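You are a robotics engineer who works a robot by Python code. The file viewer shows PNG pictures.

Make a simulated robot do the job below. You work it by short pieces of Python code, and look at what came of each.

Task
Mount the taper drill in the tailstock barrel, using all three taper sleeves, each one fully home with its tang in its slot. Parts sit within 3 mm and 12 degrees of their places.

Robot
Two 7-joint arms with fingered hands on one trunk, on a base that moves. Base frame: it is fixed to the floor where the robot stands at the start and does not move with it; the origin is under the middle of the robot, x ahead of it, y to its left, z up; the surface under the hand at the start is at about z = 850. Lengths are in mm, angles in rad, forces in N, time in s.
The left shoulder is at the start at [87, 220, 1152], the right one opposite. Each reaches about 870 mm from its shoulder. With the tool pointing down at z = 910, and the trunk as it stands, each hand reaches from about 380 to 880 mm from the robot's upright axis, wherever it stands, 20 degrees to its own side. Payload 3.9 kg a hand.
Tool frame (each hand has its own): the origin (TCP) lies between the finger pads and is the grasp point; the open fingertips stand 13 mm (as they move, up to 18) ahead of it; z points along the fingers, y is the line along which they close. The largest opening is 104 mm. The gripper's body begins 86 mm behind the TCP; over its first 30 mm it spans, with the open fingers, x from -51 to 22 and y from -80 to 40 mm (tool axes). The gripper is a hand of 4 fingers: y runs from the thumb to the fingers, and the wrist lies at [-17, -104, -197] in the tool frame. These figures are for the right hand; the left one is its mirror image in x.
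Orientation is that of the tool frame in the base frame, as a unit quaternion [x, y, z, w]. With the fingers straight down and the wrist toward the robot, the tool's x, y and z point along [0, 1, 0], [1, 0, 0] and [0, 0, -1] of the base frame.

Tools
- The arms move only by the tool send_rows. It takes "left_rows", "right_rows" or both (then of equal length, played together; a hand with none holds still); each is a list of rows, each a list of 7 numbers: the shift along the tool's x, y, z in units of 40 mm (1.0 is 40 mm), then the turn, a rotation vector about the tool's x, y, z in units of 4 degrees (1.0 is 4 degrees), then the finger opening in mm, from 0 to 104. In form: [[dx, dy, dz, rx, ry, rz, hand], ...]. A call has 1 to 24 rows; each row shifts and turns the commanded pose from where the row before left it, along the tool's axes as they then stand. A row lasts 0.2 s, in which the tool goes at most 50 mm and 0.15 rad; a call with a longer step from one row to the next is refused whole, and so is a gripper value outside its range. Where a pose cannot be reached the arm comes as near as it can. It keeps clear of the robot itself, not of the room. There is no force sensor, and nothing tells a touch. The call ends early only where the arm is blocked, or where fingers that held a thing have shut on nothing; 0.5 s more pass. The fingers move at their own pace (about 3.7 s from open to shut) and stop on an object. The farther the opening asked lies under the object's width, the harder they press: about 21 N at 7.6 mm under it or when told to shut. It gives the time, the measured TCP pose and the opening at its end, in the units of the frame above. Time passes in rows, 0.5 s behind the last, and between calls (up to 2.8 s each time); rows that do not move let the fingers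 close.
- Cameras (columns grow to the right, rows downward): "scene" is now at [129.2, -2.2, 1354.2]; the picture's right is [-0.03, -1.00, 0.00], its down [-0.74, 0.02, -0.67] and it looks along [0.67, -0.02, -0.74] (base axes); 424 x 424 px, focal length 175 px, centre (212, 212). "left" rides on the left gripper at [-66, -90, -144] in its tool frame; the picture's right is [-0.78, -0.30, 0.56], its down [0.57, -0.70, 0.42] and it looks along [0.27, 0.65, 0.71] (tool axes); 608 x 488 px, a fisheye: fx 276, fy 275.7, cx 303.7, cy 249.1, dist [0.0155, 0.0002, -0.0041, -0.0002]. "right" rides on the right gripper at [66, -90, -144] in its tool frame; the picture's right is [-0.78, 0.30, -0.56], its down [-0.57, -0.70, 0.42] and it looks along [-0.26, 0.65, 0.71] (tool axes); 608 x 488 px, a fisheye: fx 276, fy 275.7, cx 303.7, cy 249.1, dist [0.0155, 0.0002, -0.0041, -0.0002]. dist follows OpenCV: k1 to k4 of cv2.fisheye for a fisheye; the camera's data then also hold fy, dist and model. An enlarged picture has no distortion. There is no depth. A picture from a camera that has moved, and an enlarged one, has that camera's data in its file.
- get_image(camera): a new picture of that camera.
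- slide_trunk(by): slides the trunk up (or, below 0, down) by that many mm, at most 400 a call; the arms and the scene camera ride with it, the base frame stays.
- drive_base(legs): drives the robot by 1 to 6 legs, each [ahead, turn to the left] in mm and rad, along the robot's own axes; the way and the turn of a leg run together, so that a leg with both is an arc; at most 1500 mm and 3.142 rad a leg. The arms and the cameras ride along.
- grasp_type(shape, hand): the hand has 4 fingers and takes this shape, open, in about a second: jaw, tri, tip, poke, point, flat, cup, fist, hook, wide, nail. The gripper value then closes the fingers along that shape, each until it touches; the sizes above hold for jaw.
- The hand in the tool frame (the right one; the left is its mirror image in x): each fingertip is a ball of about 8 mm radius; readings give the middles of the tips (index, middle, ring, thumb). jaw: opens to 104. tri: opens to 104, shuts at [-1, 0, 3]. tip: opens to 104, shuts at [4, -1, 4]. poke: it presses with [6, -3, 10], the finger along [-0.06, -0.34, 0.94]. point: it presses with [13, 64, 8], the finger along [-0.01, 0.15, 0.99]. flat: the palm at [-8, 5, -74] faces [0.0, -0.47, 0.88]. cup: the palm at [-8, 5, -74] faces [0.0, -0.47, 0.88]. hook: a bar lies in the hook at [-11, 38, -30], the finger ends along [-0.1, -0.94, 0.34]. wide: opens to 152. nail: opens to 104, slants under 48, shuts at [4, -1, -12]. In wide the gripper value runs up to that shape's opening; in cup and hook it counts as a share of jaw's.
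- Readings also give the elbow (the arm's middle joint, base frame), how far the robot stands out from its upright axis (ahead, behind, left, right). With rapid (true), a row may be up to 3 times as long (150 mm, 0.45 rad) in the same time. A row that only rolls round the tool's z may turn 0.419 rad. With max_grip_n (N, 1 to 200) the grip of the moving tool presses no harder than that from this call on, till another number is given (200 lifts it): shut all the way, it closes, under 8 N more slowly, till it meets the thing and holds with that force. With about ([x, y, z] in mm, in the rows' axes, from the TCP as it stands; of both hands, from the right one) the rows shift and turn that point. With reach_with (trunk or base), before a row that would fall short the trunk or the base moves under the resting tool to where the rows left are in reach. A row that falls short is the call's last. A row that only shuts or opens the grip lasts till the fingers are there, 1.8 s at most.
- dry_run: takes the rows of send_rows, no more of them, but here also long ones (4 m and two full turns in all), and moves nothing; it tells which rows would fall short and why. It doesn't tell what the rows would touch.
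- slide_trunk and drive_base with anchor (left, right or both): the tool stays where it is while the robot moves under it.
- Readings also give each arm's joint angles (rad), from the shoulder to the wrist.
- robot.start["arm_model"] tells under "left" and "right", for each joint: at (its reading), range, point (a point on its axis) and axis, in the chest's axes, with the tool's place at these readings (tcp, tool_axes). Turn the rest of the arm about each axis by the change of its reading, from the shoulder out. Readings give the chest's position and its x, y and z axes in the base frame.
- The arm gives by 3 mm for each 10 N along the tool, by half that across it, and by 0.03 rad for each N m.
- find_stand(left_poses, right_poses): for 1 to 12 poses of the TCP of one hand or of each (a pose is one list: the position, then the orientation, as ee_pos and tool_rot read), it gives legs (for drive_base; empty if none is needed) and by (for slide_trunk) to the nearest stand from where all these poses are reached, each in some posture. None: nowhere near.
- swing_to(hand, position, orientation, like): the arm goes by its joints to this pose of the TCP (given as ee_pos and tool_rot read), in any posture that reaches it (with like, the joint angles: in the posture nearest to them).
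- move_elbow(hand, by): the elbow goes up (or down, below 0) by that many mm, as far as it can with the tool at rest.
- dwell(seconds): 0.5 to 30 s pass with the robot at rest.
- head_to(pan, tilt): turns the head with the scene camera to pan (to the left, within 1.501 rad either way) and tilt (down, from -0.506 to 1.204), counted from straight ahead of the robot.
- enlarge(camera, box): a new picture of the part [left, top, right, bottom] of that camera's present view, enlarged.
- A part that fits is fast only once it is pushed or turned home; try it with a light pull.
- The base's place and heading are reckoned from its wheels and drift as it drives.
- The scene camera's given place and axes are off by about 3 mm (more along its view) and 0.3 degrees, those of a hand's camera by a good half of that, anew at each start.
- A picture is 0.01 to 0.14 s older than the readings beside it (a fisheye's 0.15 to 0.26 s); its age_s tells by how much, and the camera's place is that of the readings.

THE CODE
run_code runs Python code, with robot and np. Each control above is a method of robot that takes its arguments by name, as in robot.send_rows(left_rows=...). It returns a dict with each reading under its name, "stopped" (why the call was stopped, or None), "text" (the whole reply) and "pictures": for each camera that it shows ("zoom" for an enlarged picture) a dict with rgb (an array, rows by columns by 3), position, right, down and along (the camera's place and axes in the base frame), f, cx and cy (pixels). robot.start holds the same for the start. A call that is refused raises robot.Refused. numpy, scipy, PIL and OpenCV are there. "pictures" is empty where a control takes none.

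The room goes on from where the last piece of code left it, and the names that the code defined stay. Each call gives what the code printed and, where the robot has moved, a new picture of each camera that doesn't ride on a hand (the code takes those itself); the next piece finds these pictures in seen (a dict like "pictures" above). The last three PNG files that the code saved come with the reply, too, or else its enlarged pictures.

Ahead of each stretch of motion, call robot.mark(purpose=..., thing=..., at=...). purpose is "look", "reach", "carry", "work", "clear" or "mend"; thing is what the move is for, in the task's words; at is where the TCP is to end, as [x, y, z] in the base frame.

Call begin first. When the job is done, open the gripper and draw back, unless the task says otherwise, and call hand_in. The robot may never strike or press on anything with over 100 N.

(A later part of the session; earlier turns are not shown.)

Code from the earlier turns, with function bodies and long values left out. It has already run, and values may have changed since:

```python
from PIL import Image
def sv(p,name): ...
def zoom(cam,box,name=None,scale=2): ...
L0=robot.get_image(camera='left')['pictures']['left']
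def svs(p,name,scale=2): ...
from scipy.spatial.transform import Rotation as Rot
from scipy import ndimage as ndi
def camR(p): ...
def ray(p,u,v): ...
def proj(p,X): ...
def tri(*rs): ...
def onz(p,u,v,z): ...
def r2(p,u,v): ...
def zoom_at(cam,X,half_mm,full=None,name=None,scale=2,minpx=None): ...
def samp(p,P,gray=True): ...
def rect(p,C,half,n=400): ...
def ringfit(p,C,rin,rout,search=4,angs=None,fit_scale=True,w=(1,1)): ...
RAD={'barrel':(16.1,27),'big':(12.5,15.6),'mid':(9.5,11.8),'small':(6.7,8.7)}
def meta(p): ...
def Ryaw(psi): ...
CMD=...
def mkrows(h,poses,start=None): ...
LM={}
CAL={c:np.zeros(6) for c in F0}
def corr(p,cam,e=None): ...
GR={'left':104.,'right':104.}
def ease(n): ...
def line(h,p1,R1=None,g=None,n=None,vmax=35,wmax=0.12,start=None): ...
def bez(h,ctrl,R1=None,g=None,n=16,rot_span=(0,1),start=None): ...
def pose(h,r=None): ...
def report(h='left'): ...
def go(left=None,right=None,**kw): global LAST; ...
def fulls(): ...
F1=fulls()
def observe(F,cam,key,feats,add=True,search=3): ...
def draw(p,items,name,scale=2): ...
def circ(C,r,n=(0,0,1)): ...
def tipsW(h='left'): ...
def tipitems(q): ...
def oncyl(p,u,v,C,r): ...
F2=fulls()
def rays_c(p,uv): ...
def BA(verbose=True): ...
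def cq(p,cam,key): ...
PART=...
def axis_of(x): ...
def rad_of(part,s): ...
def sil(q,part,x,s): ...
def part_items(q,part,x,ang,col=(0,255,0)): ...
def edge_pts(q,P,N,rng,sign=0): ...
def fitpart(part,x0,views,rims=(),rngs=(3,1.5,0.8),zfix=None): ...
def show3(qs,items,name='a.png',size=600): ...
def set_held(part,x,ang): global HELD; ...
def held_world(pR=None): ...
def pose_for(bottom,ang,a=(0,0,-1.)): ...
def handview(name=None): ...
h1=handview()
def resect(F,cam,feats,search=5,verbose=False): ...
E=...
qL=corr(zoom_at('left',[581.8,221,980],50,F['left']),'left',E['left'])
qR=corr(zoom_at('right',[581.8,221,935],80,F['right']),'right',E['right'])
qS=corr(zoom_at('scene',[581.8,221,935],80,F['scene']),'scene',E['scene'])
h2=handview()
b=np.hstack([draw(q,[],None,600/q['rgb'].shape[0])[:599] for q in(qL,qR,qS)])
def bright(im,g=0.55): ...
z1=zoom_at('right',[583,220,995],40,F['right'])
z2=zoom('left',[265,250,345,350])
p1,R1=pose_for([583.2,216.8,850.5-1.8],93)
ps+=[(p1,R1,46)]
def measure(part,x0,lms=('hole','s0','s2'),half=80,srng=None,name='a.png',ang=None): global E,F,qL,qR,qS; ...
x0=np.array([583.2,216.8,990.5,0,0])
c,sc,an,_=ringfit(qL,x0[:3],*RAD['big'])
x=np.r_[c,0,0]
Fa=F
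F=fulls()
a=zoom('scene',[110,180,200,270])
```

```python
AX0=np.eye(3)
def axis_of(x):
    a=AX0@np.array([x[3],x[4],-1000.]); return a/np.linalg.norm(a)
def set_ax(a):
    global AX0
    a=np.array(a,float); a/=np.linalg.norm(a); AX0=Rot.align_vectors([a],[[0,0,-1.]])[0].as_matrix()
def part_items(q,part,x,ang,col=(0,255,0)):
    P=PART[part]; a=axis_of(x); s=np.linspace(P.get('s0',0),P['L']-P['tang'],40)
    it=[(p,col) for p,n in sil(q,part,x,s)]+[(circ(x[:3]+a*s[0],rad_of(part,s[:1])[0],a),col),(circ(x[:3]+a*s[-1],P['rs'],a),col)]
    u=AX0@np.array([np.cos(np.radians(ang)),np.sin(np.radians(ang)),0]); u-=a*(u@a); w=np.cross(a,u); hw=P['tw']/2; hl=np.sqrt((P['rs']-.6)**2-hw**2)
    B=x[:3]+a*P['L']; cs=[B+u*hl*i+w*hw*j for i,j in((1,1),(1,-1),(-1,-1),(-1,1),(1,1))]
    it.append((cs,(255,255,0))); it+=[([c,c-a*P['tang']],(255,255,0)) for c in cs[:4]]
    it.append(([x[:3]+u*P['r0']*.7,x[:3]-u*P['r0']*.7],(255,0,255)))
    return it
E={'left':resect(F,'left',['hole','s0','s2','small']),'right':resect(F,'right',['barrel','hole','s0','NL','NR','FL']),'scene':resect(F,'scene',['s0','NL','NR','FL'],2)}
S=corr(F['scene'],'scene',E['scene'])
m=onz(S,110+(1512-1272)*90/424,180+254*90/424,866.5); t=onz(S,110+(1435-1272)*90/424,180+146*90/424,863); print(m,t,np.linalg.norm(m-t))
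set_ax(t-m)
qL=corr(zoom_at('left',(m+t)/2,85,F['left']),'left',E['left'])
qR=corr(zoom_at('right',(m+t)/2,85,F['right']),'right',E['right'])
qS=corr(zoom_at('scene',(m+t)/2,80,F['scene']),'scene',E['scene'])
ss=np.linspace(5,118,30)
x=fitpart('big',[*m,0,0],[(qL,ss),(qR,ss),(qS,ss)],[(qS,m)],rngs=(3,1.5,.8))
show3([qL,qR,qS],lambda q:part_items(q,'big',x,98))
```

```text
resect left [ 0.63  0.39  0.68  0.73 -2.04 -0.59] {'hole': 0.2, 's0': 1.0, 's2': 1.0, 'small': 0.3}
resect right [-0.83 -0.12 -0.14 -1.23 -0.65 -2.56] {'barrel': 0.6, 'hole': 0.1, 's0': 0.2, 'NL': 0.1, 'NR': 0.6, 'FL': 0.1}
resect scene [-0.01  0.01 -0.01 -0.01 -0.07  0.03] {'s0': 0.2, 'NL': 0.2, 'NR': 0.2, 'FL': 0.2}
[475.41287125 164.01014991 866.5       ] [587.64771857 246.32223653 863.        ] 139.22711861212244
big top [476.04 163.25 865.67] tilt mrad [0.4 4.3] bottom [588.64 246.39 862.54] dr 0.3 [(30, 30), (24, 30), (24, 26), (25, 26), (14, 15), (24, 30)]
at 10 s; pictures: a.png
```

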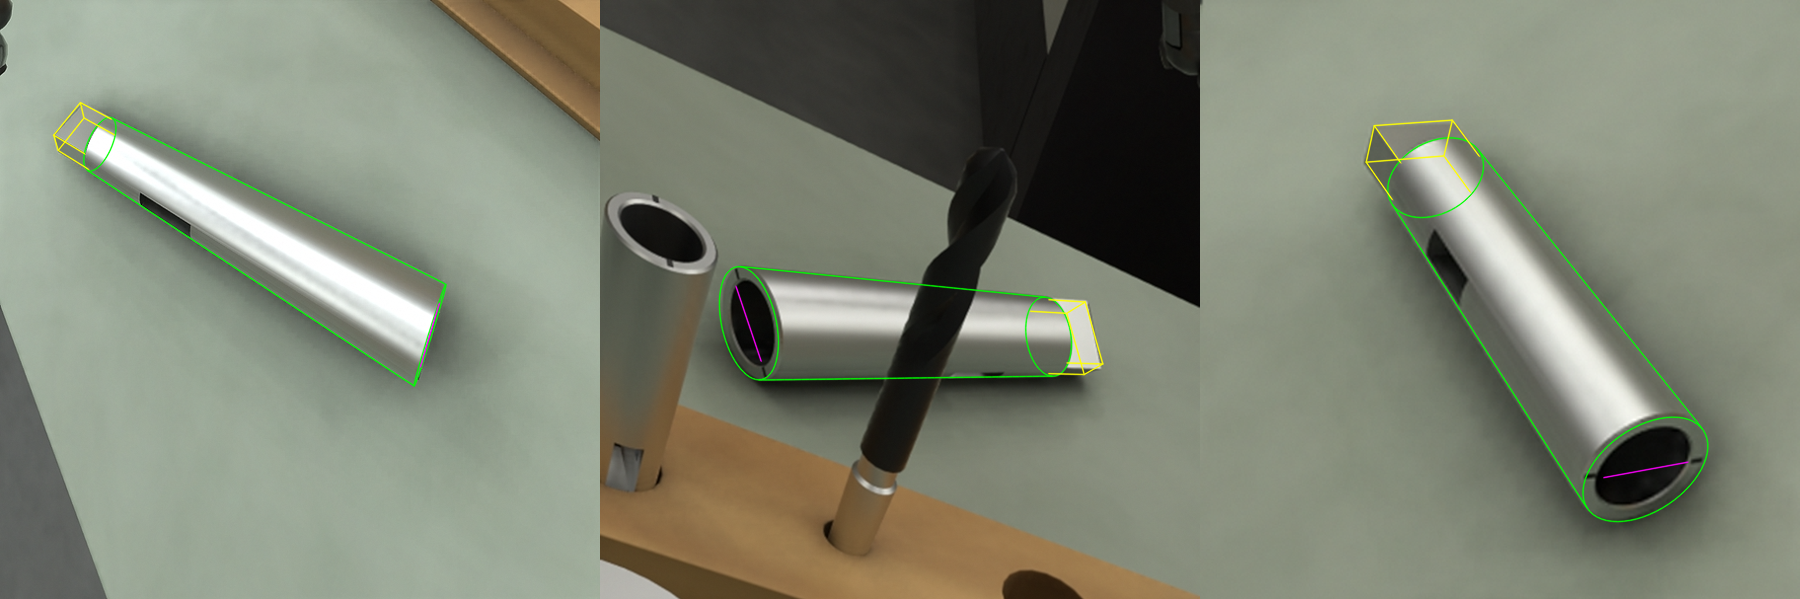

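```python
def unit(v): v=np.array(v,float); return v/np.linalg.norm(v)
Rhe=Rot.from_matrix([camR(p)@Ryaw(0) for p in(L0,F1['left'],F2['left'])]).mean().as_matrix(); the=np.array([-65.9,-90.3,-143.8]); print(Rhe.round(3))
def true_tcp():
    q=corr(F['left'],'left',E['left']-CAL['left']); R=Rot.from_matrix(camR(q).T@Rhe).as_matrix()
    return q['position']-R@the,R
pt,Rt=true_tcp(); pr,Rr=pose('left'); print(pt,pr,np.degrees(Rot.from_matrix(Rt@Rr.T).as_rotvec()))
CMD['left']=[(pt+pr)/2,Rr]; GR['left']=0
xl=x.copy(); al=axis_of(x)
PO=np.array([-4.3,-0.5,3.4]); yp=unit([-8.9,45,1.8]); xp=unit(np.cross(yp,[0,0,1])); RP=np.array([xp,yp,np.cross(xp,yp)]).T
def pinch_pose(P,ydir,tilt=0,RP_=None,PO_=None):
    RP_=RP if RP_ is None else RP_; PO_=PO if PO_ is None else PO_
    R=Ryaw(ydir)@Rot.from_euler('y',tilt,degrees=True).as_matrix()@RP_.T
    return np.array(P,float)-R@PO_,R
hd=np.degrees(np.arctan2(al[1],al[0])); G=xl[:3]+al*13+[0,0,.3]
pg,Rg=pinch_pose(G,hd-90,42); print(hd,G,pg,Rg.round(2),'camera',pg+Rg@the,'wrist',pg+Rg@[17,-104,-197])
Bt=xl[:3]+al*140
for dyaw in(-93,87):
    seq=[(pg-Rg[:,2]*40,Rg),(pg,Rg),pinch_pose([520,196,960],hd-90,42),pinch_pose([596,252,978],hd-90),pinch_pose([596,252,1150],hd-90+dyaw*.2),pinch_pose([480,50,1190],hd-90+dyaw*.6),pinch_pose([452,-123,1130],hd-90+dyaw),pinch_pose([452,-123,995],hd-90+dyaw)]
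    print(dyaw,robot.dry_run(left_rows=mkrows('left',[(p,R,0) for p,R in seq]))['text'])
```

```text
[[-0.776 -0.296  0.557]
 [ 0.572 -0.701  0.425]
 [ 0.265  0.648  0.713]]
[582.52757831 225.1564779  988.89450301] [582.2 224.8 988.1] [-0.10548421 -0.06498829  0.0386571 ]
36.442498490800205 [486.49800268 170.96817507 865.67692244] [486.97304795 171.91169554 871.07915357] [[ 0.48  0.68  0.56]
 [ 0.59 -0.72  0.37]
 [ 0.65  0.16 -0.74]] camera [313.76515269 145.17311246 920.67162471] wrist [ 314.03922963  184.64083936 1011.95450052]
-93 every row is in reach
left fingertips at the last pose, as now bent (base frame): [[445.0, -126.0, 996.0], [461.0, -136.0, 996.0], [483.0, -142.0, 1061.0], [460.0, -122.0, 998.0]]
87 every row is in reach
left fingertips at the last pose, as now bent (base frame): [[460.0, -119.0, 996.0], [444.0, -109.0, 996.0], [422.0, -103.0, 1060.0], [446.0, -123.0, 998.0]]
at 10 s; pictures: scene
```

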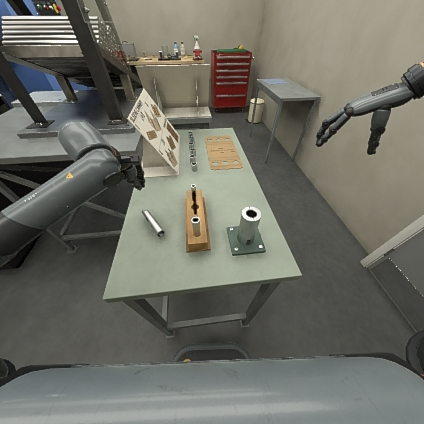

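```python
robot.mark(purpose='mend',thing='large taper sleeve',at=[float(v) for v in pg])
LAST=robot.grasp_type(shape='tip',hand='left'); report(); GR['left']=104
ps=bez('left',[pg+[0,0,75],pg+[0,0,8]],Rg,g=52,n=16,rot_span=(0,0.92))
go(ps)
def reg(lms=('hole','s0','s2'),rl=('barrel','hole','s0','NL','NR','FL'),sl=('s0','NL','NR','FL')):
    global F,E
    F=fulls()
    E={'left':resect(F,'left',lms),'right':resect(F,'right',rl),'scene':resect(F,'scene',sl,2)}
    pt,Rt=true_tcp(); print('true tcp',pt.round(2),'minus cmd',(pt-CMD['left'][0]).round(2),'rot',np.degrees(Rot.from_matrix(Rt@CMD['left'][1].T).as_rotvec()).round(2))
F=fulls(); svs(F['left'],'a.png',1.6); zoom_at('scene',G+[0,0,30],110,F['scene'],'b.png'); zoom_at('right',G+[0,0,30],90,F['right'],'c.png',1.5); print(LAST['text'])
```

```text
left t 11.3 pos [582.4 224.7 987.9] err [ 0.04 -0.28 -0.6 ] rot err deg [0. 0. 0.] grip 93.2 tips [[-11.9, 53.6, 3.9], [10.9, -5.0, -43.1], [29.7, -7.3, -53.5], [0.2, -57.8, 2.1]] stopped None
left t 15.1 pos [488.4 172.3 879.2] err [1.43 0.39 0.12] rot err deg [-0.06  0.1  -0.11] grip 51.2 tips [[-9.7, 32.9, 4.0], [11.2, -2.9, -45.1], [29.7, -7.3, -53.5], [0.1, -35.2, 2.5]] stopped None
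Traceback (most recent call last):
  File "code25", line 11, in <module>
    F=fulls(); svs(F['left'],'a.png',1.6); zoom_at('scene',G+[0,0,30],110,F['scene'],'b.png'); zoom_at('right',G+[0,0,30],90,F['right'],'c.png',1.5); print(LAST['text'])
                                                                                               ~~~~~~~^^^^^^^^^^^^^^^^^^^^^^^^^^^^^^^^^^^^^^^^^^^^^^
  File "code6", line 8, in zoom_at
    return zoom(cam,box,name,scale)
  File "code2", line 6, in zoom
    im=Image.fromarray(p['rgb']); im=im.resize((im.width*scale,im.height*scale),Image.BICUBIC); im.save(name)
                                     ~~~~~~~~~^^^^^^^^^^^^^^^^^^^^^^^^^^^^^^^^^^^^^^^^^^^^^^^^
TypeError: 'float' object cannot be interpreted as an integer
at 15 s; pictures: scene, a.png, b.png
```

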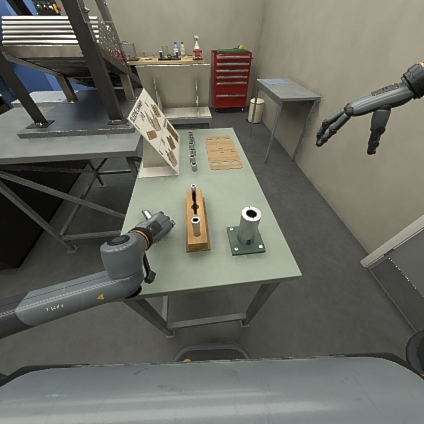

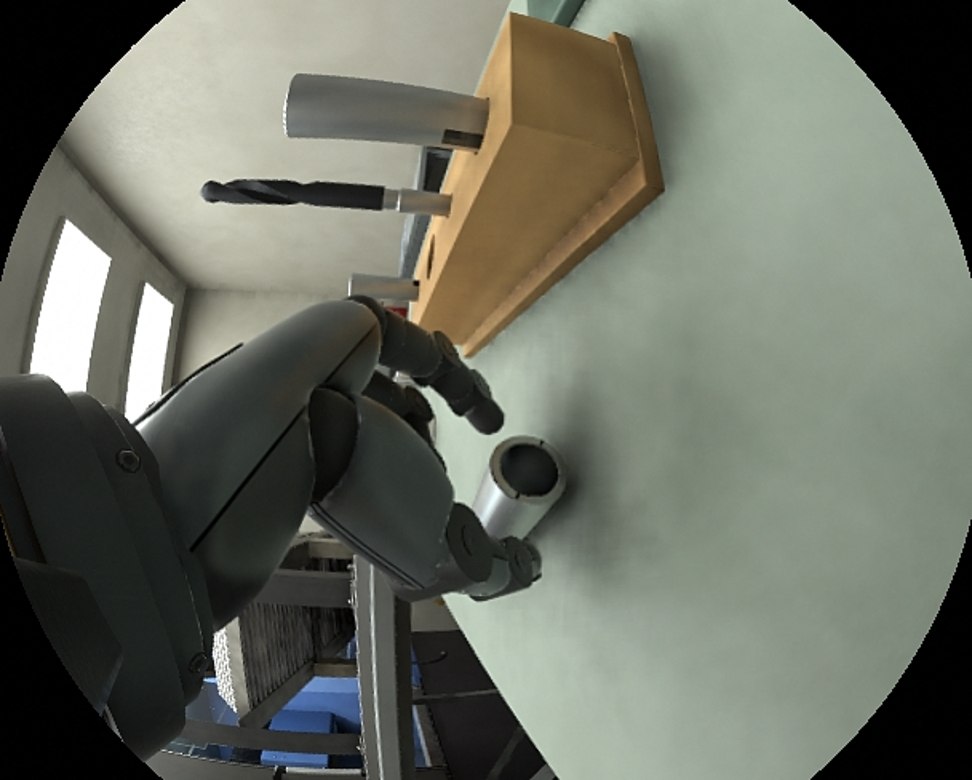

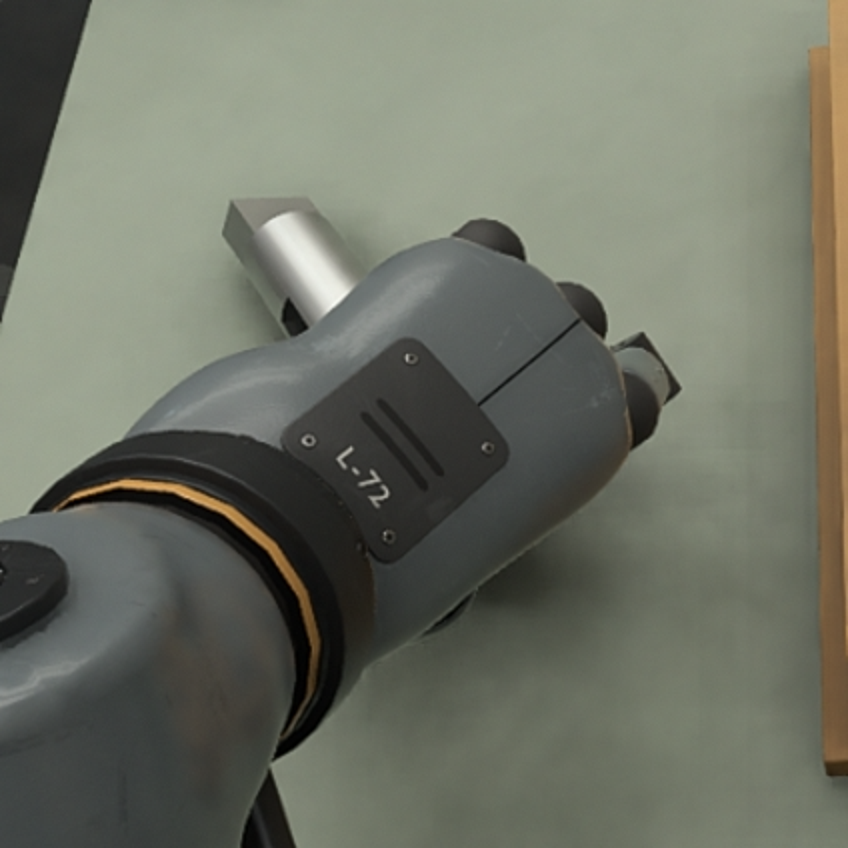

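```python
def zoom(cam,box,name=None,scale=2):
    p=robot.enlarge(camera=cam,box=box)['pictures']['zoom']
    if name: svs(p,name,scale)
    return p
def at_pose(p,pR):
    q=dict(p); q['position']=pR[0]+pR[1]@the; q['right'],q['down'],q['along']=Rhe@pR[1].T
    return corr(q,'left')
def in_tool(p): return at_pose(p,(np.zeros(3),np.eye(3)))
def tipit(q,tips=None): 
    tips=tips or [LAST['left_fingertips'][0],LAST['left_fingertips'][3]]
    return [(circ(t,7.2,np.array(t)-q['position']),(255,0,0)) for t in tips]
def B(q): q=dict(q); q['rgb']=bright(q['rgb'],.7); return q
z=zoom('left',[255,235,395,375])
q=at_pose(z,CMD['left']); qt=in_tool(z)
im=draw(B(q),part_items(q,'big',xl,98),None,1); qt2=dict(qt); qt2['rgb']=im
draw(qt2,tipit(qt,[[-9.8,33.2,4.1],[0,-35,2.5]]),'a.png',2)
E['right']=resect(F,'right',['barrel','hole','s0','NL','NR','FL'])
q=corr(zoom_at('right',G+[0,0,10],55,F['right']),'right',E['right'])
pc,Rc=CMD['left']
draw(B(q),part_items(q,'big',xl,98)+[(circ(pc+Rc@t,7.2,pc-q['position']),(255,0,0)) for t in np.array([[-9.8,33.2,4.1],[0,-35,2.5]])],'b.png',1.5);
```

```text
resect right [-0.84 -0.18 -0.14 -1.15 -0.71 -2.6 ] {'barrel': 0.6, 'hole': 0.1, 's0': 0.1, 'NL': 0.1, 'NR': 0.6, 'FL': 0.2}
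at 15 s; pictures: a.png, b.png
```

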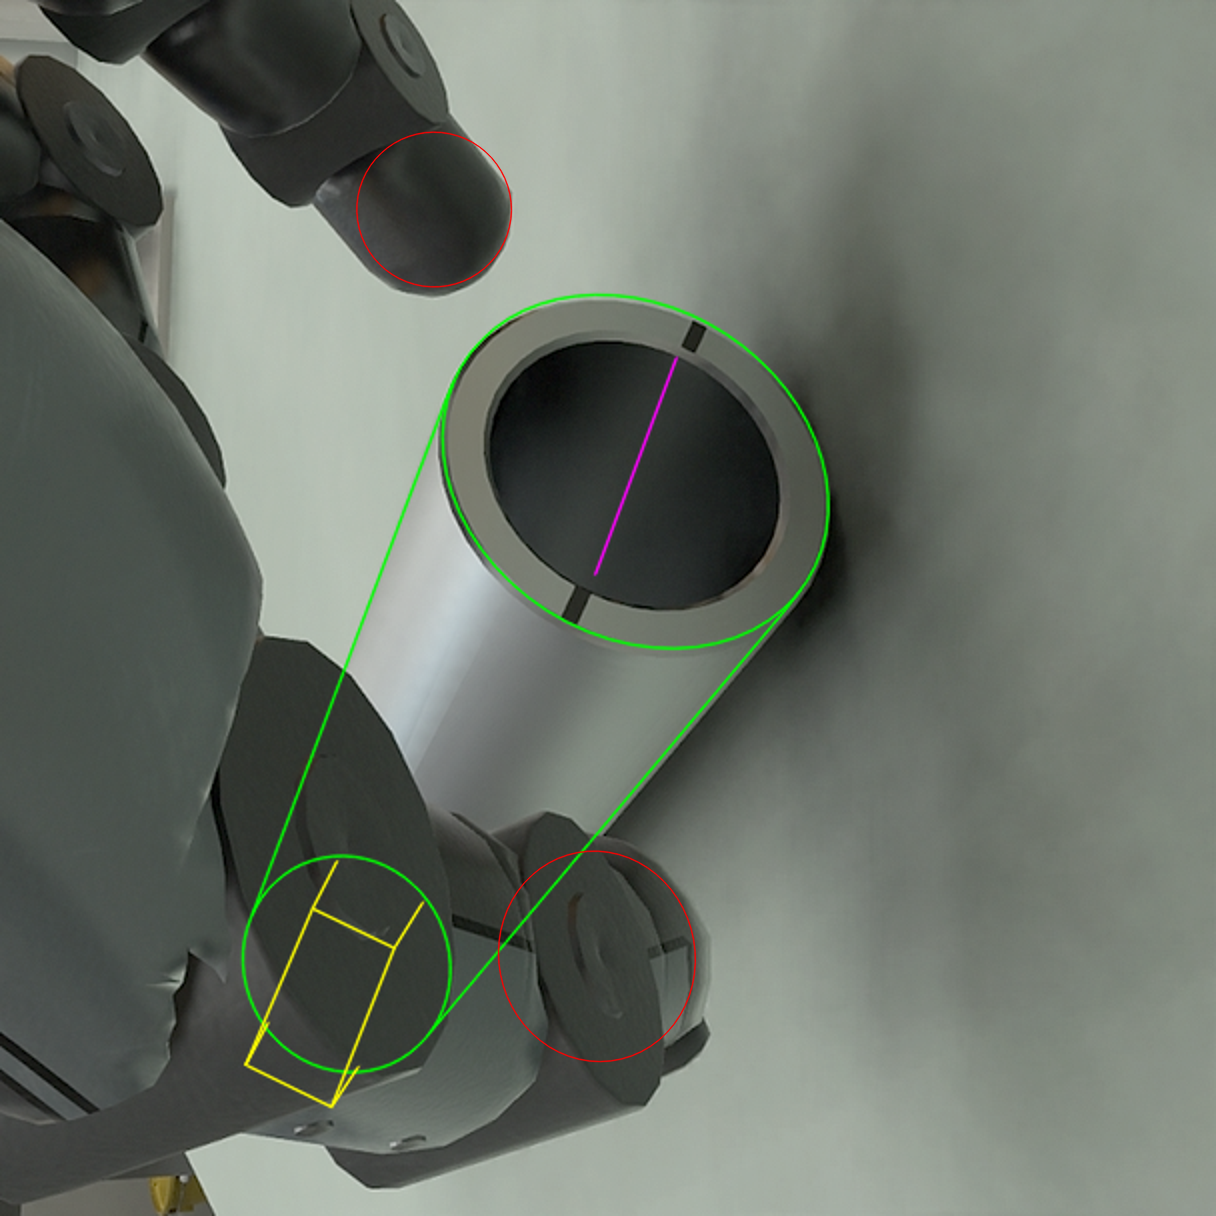

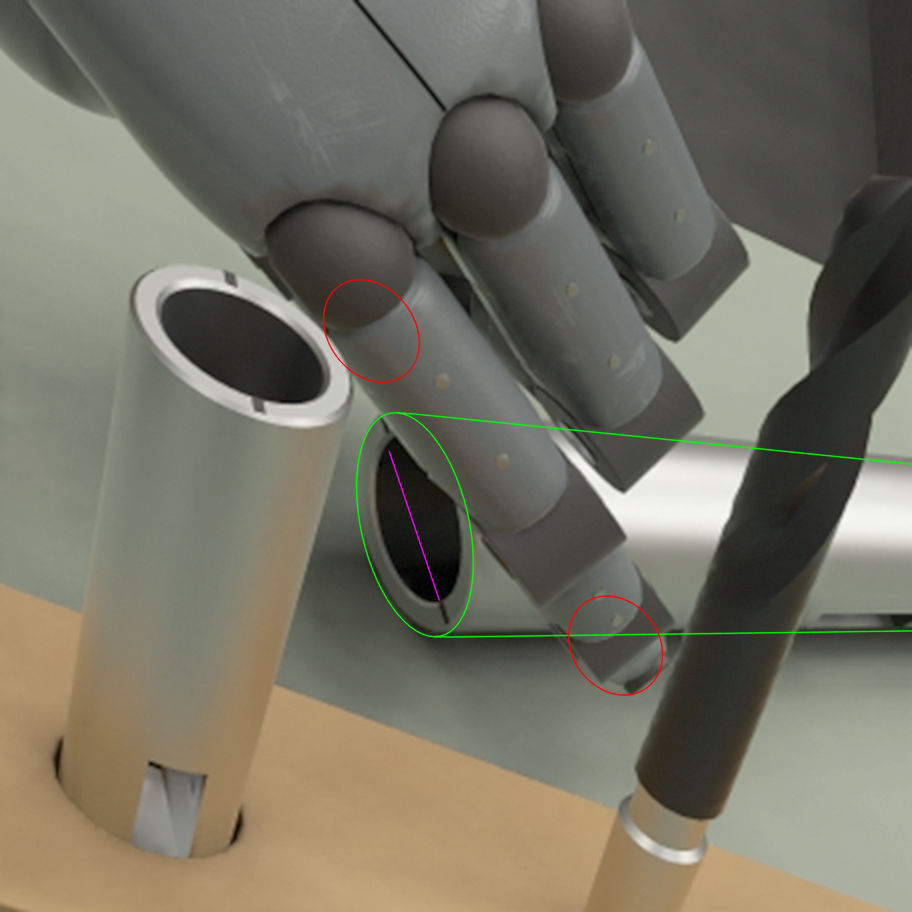

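```python
ps=line('left',pg+[0,0,-0.6],g=40,n=3); ps+=[(ps[-1][0],Rg,0)]
go(ps,max_grip_n=12)
def hv(box=[255,235,375,355]): return zoom('left',box)
H=[hv()]
q=at_pose(H[-1],CMD['left']); qt=in_tool(H[-1])
qt['rgb']=draw(B(q),part_items(q,'big',xl,98),None,1)
draw(qt,tipit(qt),'a.png',1.6);
```

```text
left t 17.0 pos [487.9 172.  870.4] err [ 0.93  0.09 -0.08] rot err deg [-0.06  0.06 -0.07] grip 27.5 tips [[-8.5, 20.3, 3.7], [11.1, -3.2, -51.9], [30.4, -7.7, -59.9], [1.1, -21.1, 1.7]] stopped None
at 17 s; pictures: scene, a.png
```

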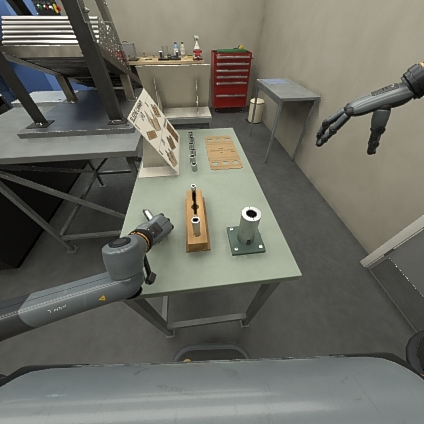

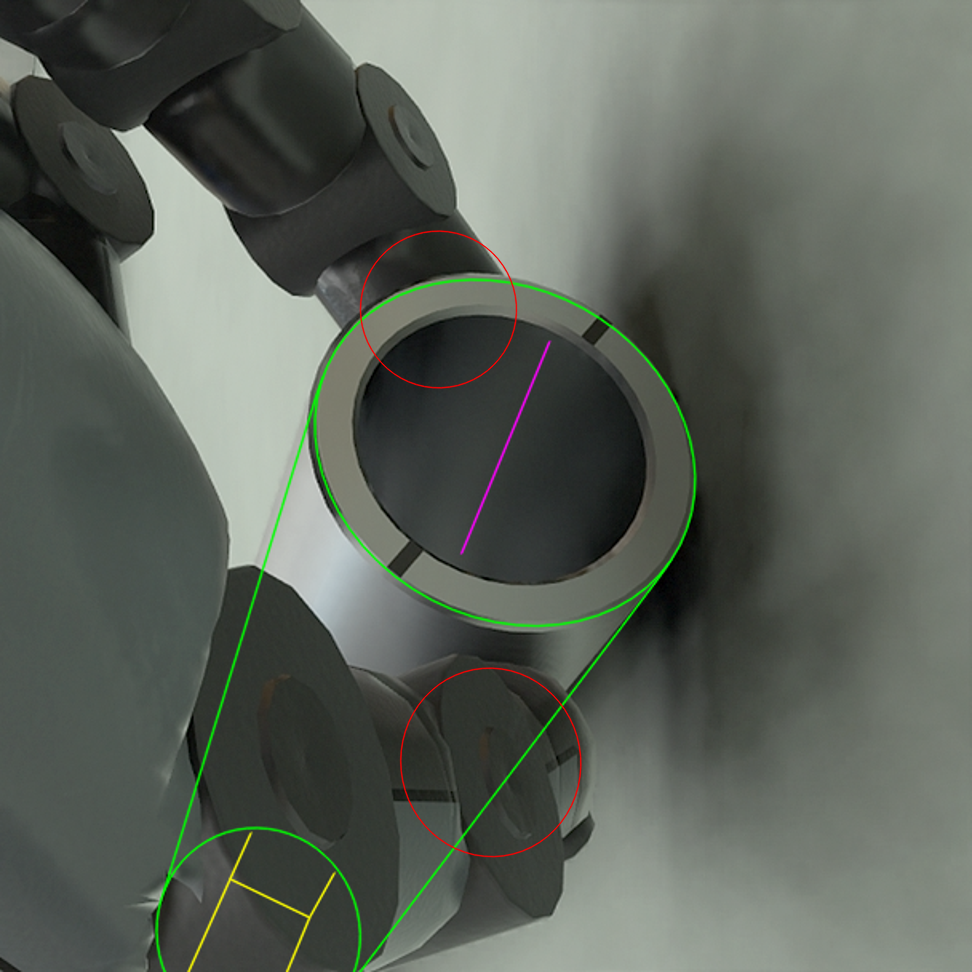

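```python
def ring3d(q,C,a,rin,rout,search=3,angs=None,uref=None):
    # ring fit in a plane with normal a
    Q=Rot.align_vectors([[0,0,-1.]],[a])[0].as_matrix()
    q2=dict(q); q2['position']=Q@q['position']; q2['right'],q2['down'],q2['along']=camR(q)@Q.T
    c,sc,an,qual=ringfit(q2,Q@np.array(C,float),rin,rout,search=search,angs=angs)
    # scribed line by local contrast
    g=np.log(ndi.gaussian_filter(q['rgb'].astype(float).mean(2),0.7)+10)
    aa=np.radians(np.arange(0,360,0.25)); DD=np.stack([np.cos(aa),np.sin(aa),0*aa],-1); pr=0
    for rr in np.linspace(rin+.25*(rout-rin),rout-.25*(rout-rin),5):
        uv=proj(q2,c+DD*rr*sc)-.5; pr=pr+ndi.map_coordinates(g,[uv[:,1],uv[:,0]],order=1,mode='nearest')
    w=np.degrees(0.5/rout)*4; d=ndi.gaussian_filter1d(pr,w,mode='wrap')-ndi.gaussian_filter1d(pr,2.5*w,mode='wrap')
    j=(d[:720]+d[720:]).argmin()
    return Q.T@c,sc,Q.T@DD[j],qual
LAST=robot.dwell(seconds=1.5); report()
H.append(hv())
for z in H:
    c,sc,u,ql=ring3d(at_pose(z,CMD['left']),xl[:3],al,*RAD['big']); uu=AX0.T@u; print((c-xl[:3]).round(2),sc,np.degrees(np.arctan2(uu[1],uu[0])),ql)
Image.fromarray(bright(np.hstack([z['rgb'] for z in H]),.7)).save('a.png')
```

```text
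left t 18.5 pos [488.  172.  870.7] err [1.03 0.09 0.22] rot err deg [-0.06  0.1  -0.11] grip 26.9 tips [[-8.5, 20.3, 3.7], [10.6, -1.3, -57.0], [30.4, -4.6, -63.9], [1.3, -20.8, 3.8]] stopped None
[ 0.02 -0.01  0.48] 0.9979708713364115 83.56791643274995 57.43031066175141
[-0.13  0.19  0.22] 0.9978618648179657 84.56792570873036 56.489084653932046
at 18 s; pictures: scene, a.png
```

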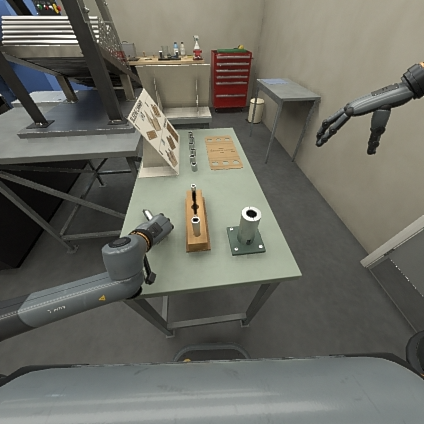

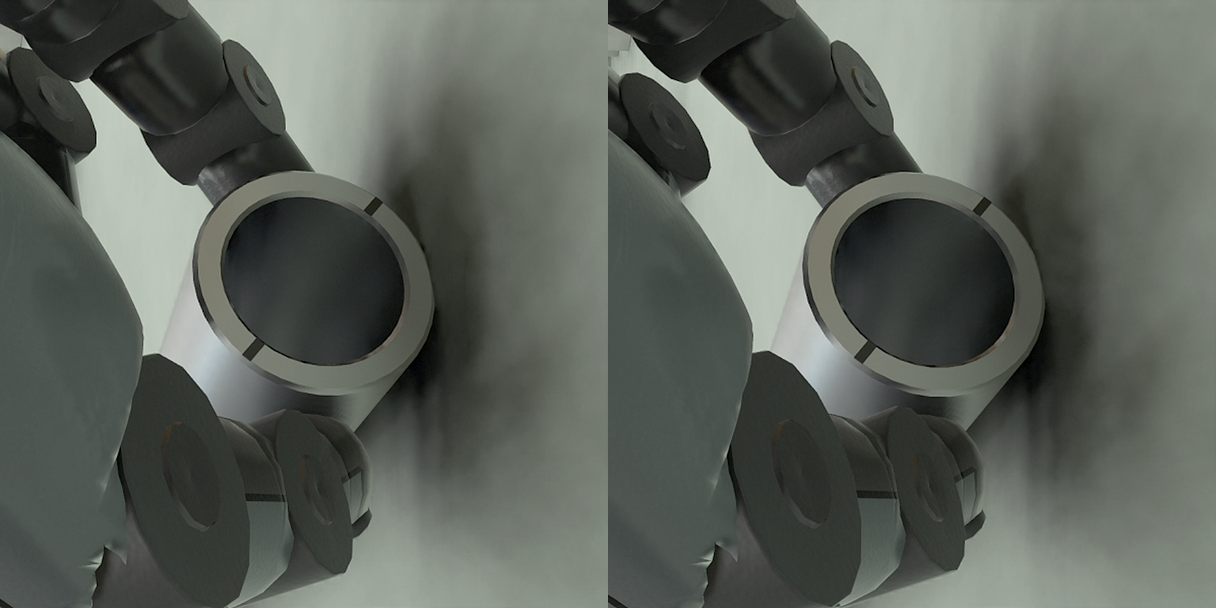

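```python
ah=unit([al[0],al[1],0]); corner=np.r_[Bt[:2],850.2]
def arcpose(th):
    t=np.radians(th); P=corner+ah*(-127*np.cos(t)+11.7*np.sin(t))+np.array([0,0,127*np.sin(t)+11.7*np.cos(t)])
    tilt=42*np.interp(th,[1.5,30,45,90],[1,1,0.9,0])
    return pinch_pose(P,hd-90,tilt)
print(arcpose(1.5)[0],CMD['left'][0])
robot.mark(purpose='mend',thing='large taper sleeve',at=[float(v) for v in arcpose(90)[0]])
go([(*arcpose(1.5+(12-1.5)*e),0) for e in ease(5)])
def arccheck(th):
    H.append(hv()); t=np.radians(th); a=ah*np.cos(t)-np.array([0,0,np.sin(t)]); p,R=CMD['left']; top=p+R@PO-13*a
    c,sc,u,ql=ring3d(at_pose(H[-1],CMD['left']),top,a,*RAD['big']); yy=R@yp; up=np.cross(yy,a)
    print('offset up/along pinch',round((c-top)@up,2),round((c-top)@yy,2),'scale',round(sc,3),'roll',np.degrees(np.arctan2(u@up,-u@yy))%180,ql)
    Image.fromarray(bright(np.hstack([z['rgb'] for z in H[-3:]]),.7)).save('a.png')
arccheck(12)
```

```text
[487.22899865 172.10069188 870.62269426] [486.97304795 171.91169554 870.47915357]
left t 19.7 pos [492.  174.9 893.8] err [ 0.86 -0.09  0.35] rot err deg [-0.06  0.06 -0.07] grip 26.8 tips [[-9.7, 19.2, 4.1], [10.6, -1.3, -57.0], [30.4, -4.6, -63.9], [-0.3, -21.7, 3.3]] stopped None
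offset up/along pinch -1.37 -0.34 scale 1.007 roll 42.442498490800205 43.28760593957489
at 20 s; pictures: scene, a.png
```

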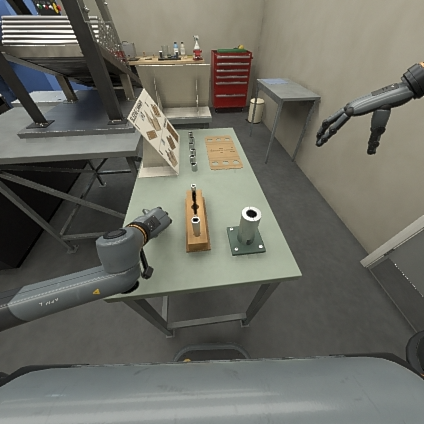

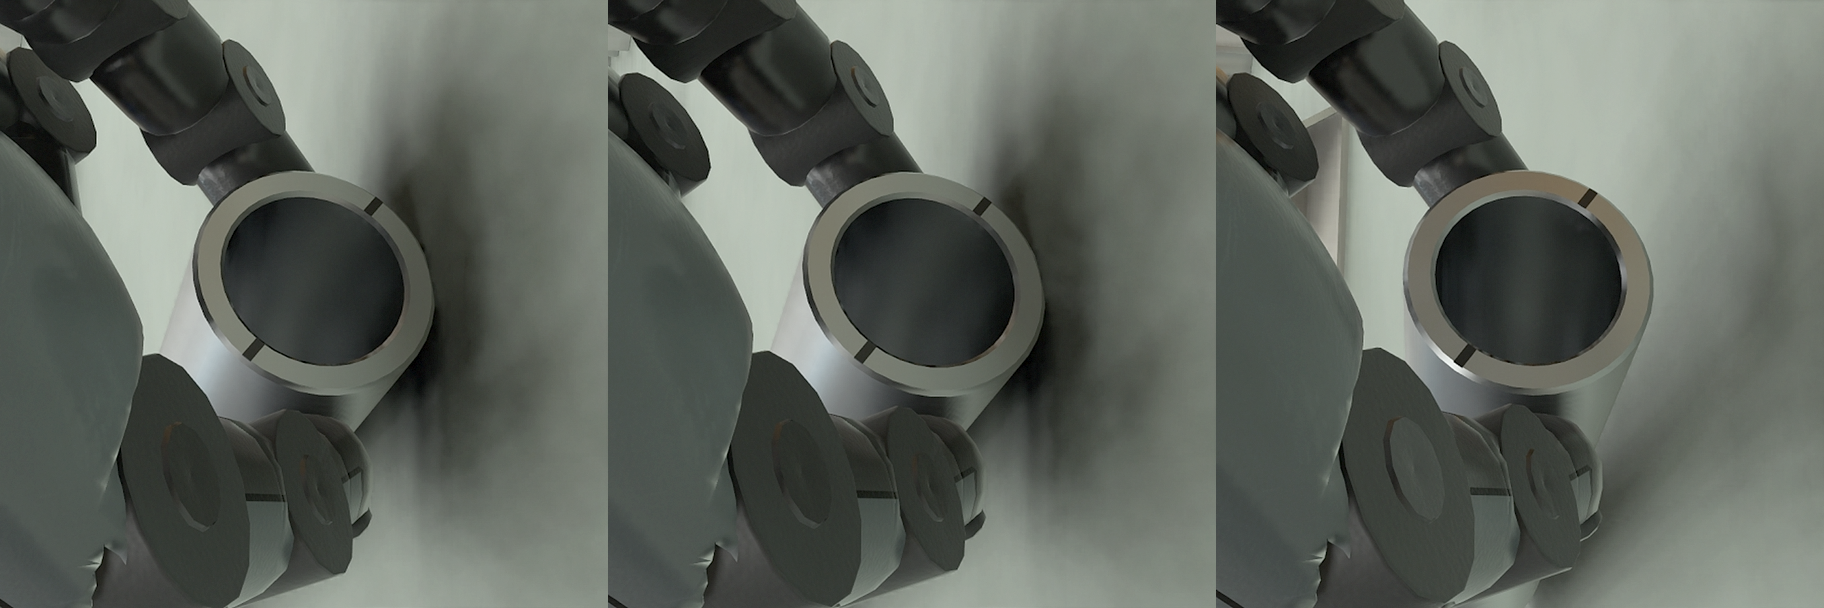

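```python
LAST=robot.dwell(seconds=0.8); report()
arccheck(12)
F=fulls()
E['right']=resect(F,'right',['barrel','hole','s0','NL','NR','FL'])
t=np.radians(12); a=ah*np.cos(t)-np.array([0,0,np.sin(t)]); p,R=CMD['left']; top=p+R@PO-13*a; set_ax(a); x=np.r_[top,0,0]
qR=corr(zoom_at('right',top+a*65,80,F['right']),'right',E['right']); qS=corr(zoom_at('scene',top+a*100,50,F['scene']),'scene')
show3([qR,qS],lambda q:part_items(q,'big',x,84),'b.png',800)
```

```text
left t 20.5 pos [491.9 174.7 893.6] err [ 0.76 -0.29  0.15] rot err deg [-0.06  0.06 -0.07] grip 26.8 tips [[-9.7, 19.2, 4.1], [10.6, -1.3, -57.0], [30.4, -4.6, -63.9], [-0.3, -21.7, 3.3]] stopped None
offset up/along pinch -1.3 -0.34 scale 1.007 roll 42.442498490800205 43.776550634499486
resect right [-0.79  0.2  -0.07 -0.84 -1.07 -2.2 ] {'barrel': 0.1, 'hole': 0.5, 's0': 0.3, 'NL': 0.2, 'NR': 0.4, 'FL': 0.3}
at 21 s; pictures: scene, a.png, b.png
```

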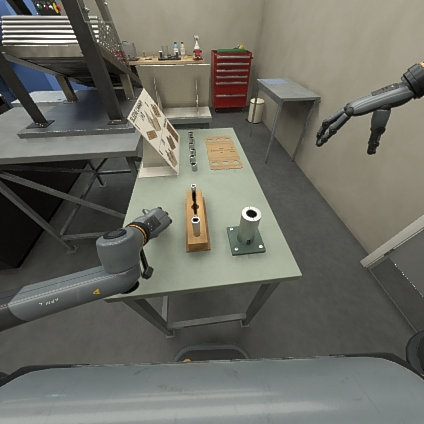

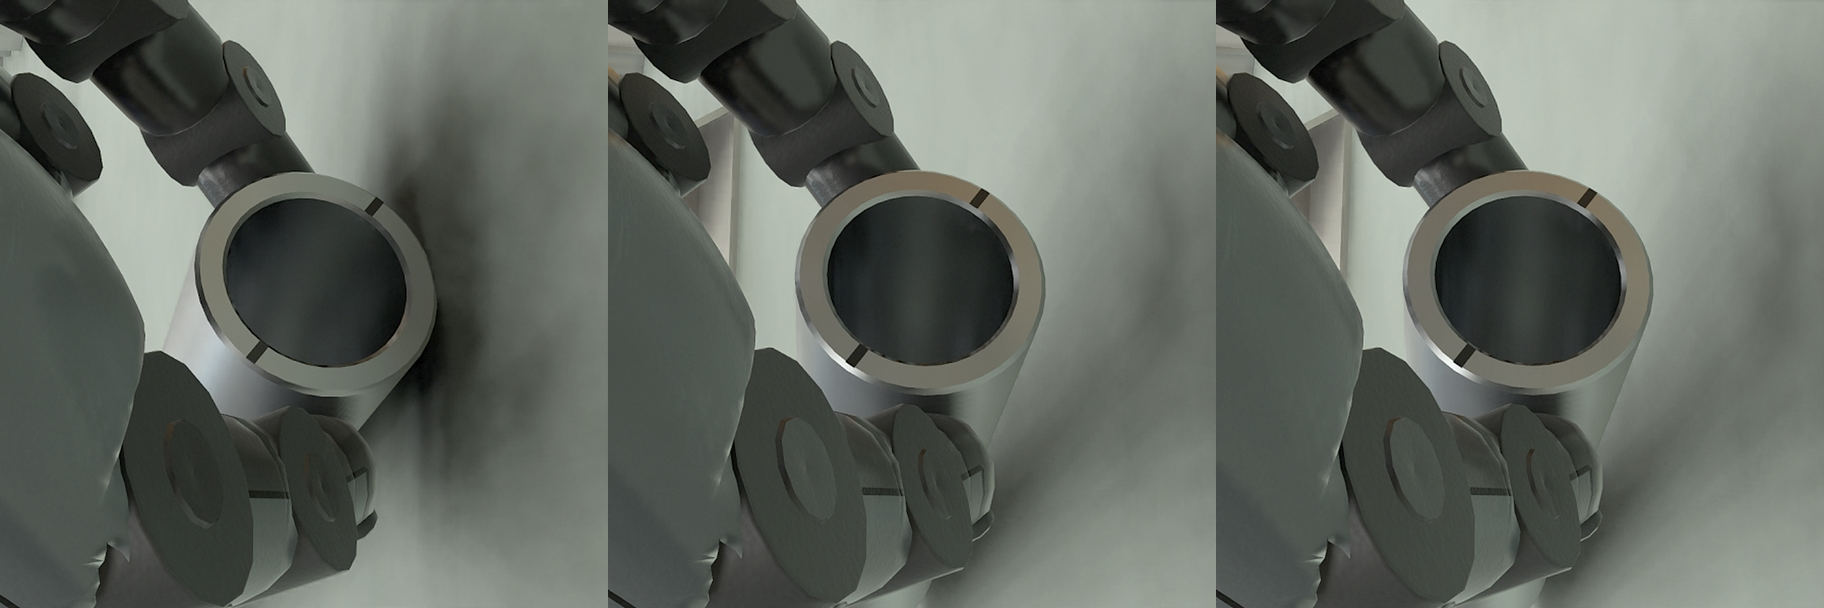

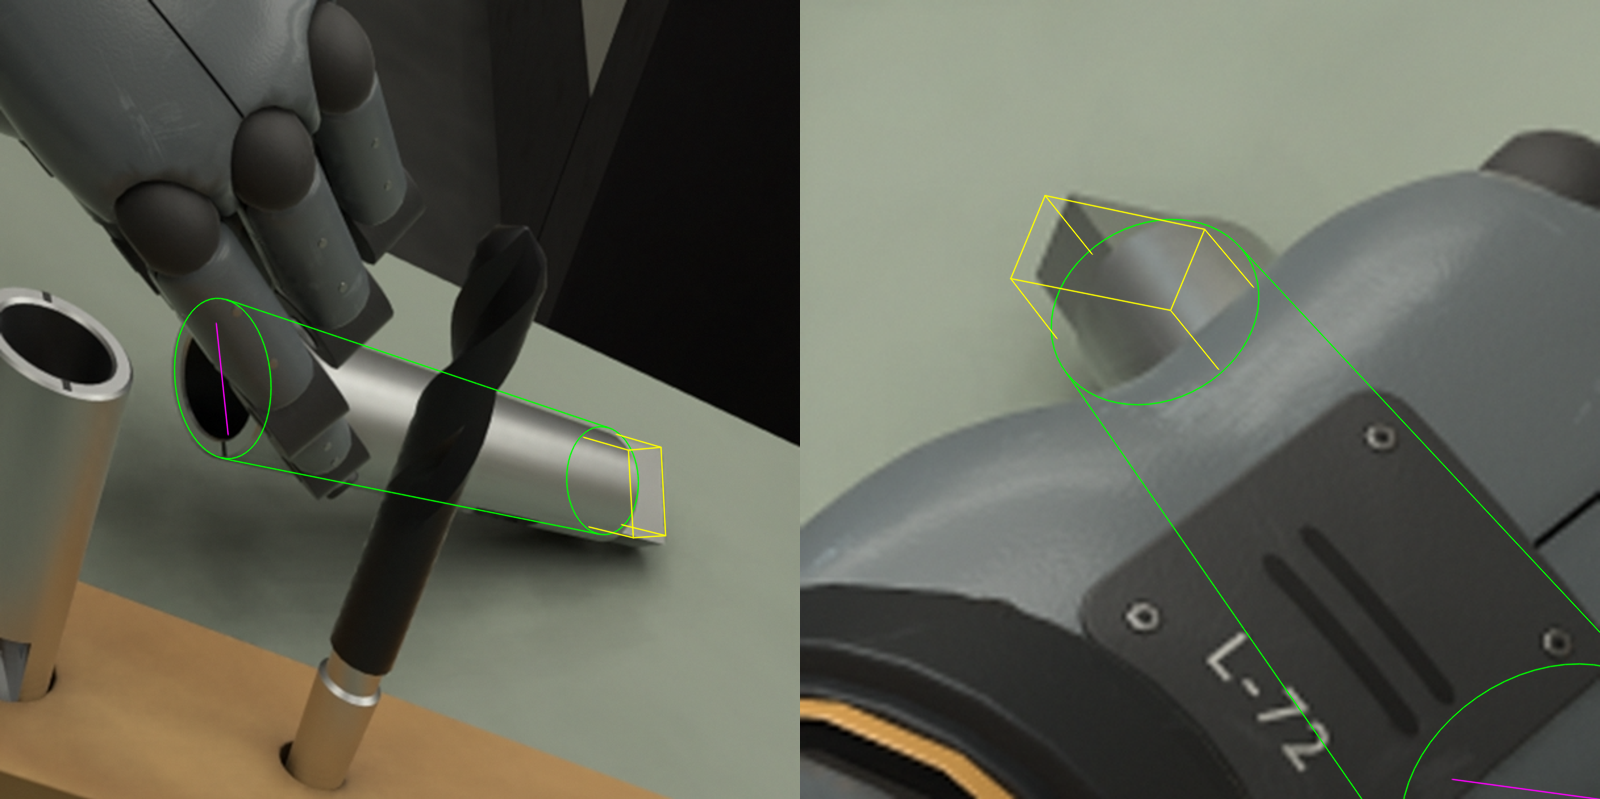

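```python
c,sc,u,ql=ring3d(at_pose(H[-1],CMD['left']),top,a,*RAD['big'])
Bm=top+140*a; uvB=proj(qS,Bm)+np.array([25,-3])*424/800
uvR=proj(qR,Bm)+np.array([-1,7])*608/800
Bn,err=tri(ray(qS,*uvB),ray(qR,*uvR)); print(Bm,Bn,err,np.linalg.norm(Bn-c))
a2=unit(Bn-c); top2=c-a2*0.5; Bn=top2+140*a2; u=unit(u-a2*(u@a2)); w=np.cross(a2,u)
cs=[Bn+u*10.8*i+w*5.95*j for i in(1,-1) for j in(1,-1)]; cor=min(cs,key=lambda v:v[2]); print('corner',cor)
p0,R0_=CMD['left']; HELD=dict(part='big',top=R0_.T@(top2-p0),a=R0_.T@a2,u=R0_.T@u); print(HELD)
up=Rot.align_vectors([[0,0,-1.]],[a2])[0]; uu=up.apply(u); an=np.degrees(np.arctan2(uu[1],uu[0]))%180; dy=185-an; print('tang after',an,'yaw',dy)
AX0=np.eye(3)
def erect(e,dyaw):
    Q=Rot.from_euler('z',dyaw*e,degrees=True)*Rot.from_rotvec(up.as_rotvec()*e)
    return cor+Q.apply(p0-cor),Q.as_matrix()@R0_
ps=[(*erect(e,dy),0) for e in ease(24)]
print(np.abs(np.array(mkrows('left',ps))).max(0), max(np.linalg.norm(r[3:6]) for r in mkrows('left',ps))*np.radians(4))
for p,R,g in ps[::4]+ps[-1:]: print(p.round(),'cam',(p+R@the).round(),'wrist',(p+R@[17,-104,-197]).round())
pT,RT=pose_for(LM['barrel']+[0,0,10],185)
if np.trace(RT.T@ps[-1][1])<2: HELD['u']=-HELD['u']; pT,RT=pose_for(LM['barrel']+[0,0,10],185)
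print(pT,RT.round(2))
print(robot.dry_run(left_rows=mkrows('left',ps[1::2]+[(ps[-1][0]+[0,0,180],RT,0),([490,50,1190],RT,0),(pT,RT,0),(pT-[0,0,130],RT,0)]))['text'])
```

```text
[590.59503388 247.8343731  861.64432693] [590.6 244.6 861.8] [0.2, 0.2] 138.12766551143747
corner [592.09728323 240.75488194 850.09961488]
{'part': 'big', 'top': array([-13.12716767,  -2.19723909,  -6.7620118 ]), 'a': array([0.5844997 , 0.10516983, 0.80454919]), 'u': array([ 0.68187016, -0.60110955, -0.41679778])}
tang after 83.00152706913578 yaw 101.99847293086422
[0.2095492  0.28148101 0.11722603 0.77766887 1.19159663 1.65792019
 0.        ] 0.14327055734919636
[492. 174. 894.] cam [319. 146. 945.] wrist [ 320.  186. 1036.]
[511. 162. 911.] cam [352. 110. 983.] wrist [ 354.  158. 1070.]
[552. 158. 940.] cam [ 433.   76. 1050.] wrist [ 426.  143. 1123.]
[590. 185. 965.] cam [ 516.  103. 1110.] wrist [ 480.  182. 1160.]
[596. 224. 977.] cam [ 539.  164. 1139.] wrist [ 469.  231. 1161.]
[581. 246. 978.] cam [ 519.  199. 1142.] wrist [ 431.  245. 1143.]
[576. 250. 977.] cam [ 510.  204. 1140.] wrist [ 419.  245. 1136.]
[ 446.61203645 -118.42240493 1124.68479411] [[-0.72  0.53  0.45]
 [ 0.38  0.84 -0.39]
 [-0.58 -0.11 -0.8 ]]
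left hand would fall short: row 15, 16 (row 15: joint 6, 7 at its end (1 is at the shoulder); short by 71.0 mm and 0.017 rad; another posture of the arm reaches the last pose; with reach_with the robot looks for a place from which the rows are in reach)
left fingertips at the last pose, as now bent (base frame): [[466.0, -107.0, 996.0], [413.0, -94.0, 1036.0], [394.0, -86.0, 1031.0], [437.0, -138.0, 996.0]]
at 21 s; pictures: scene
```

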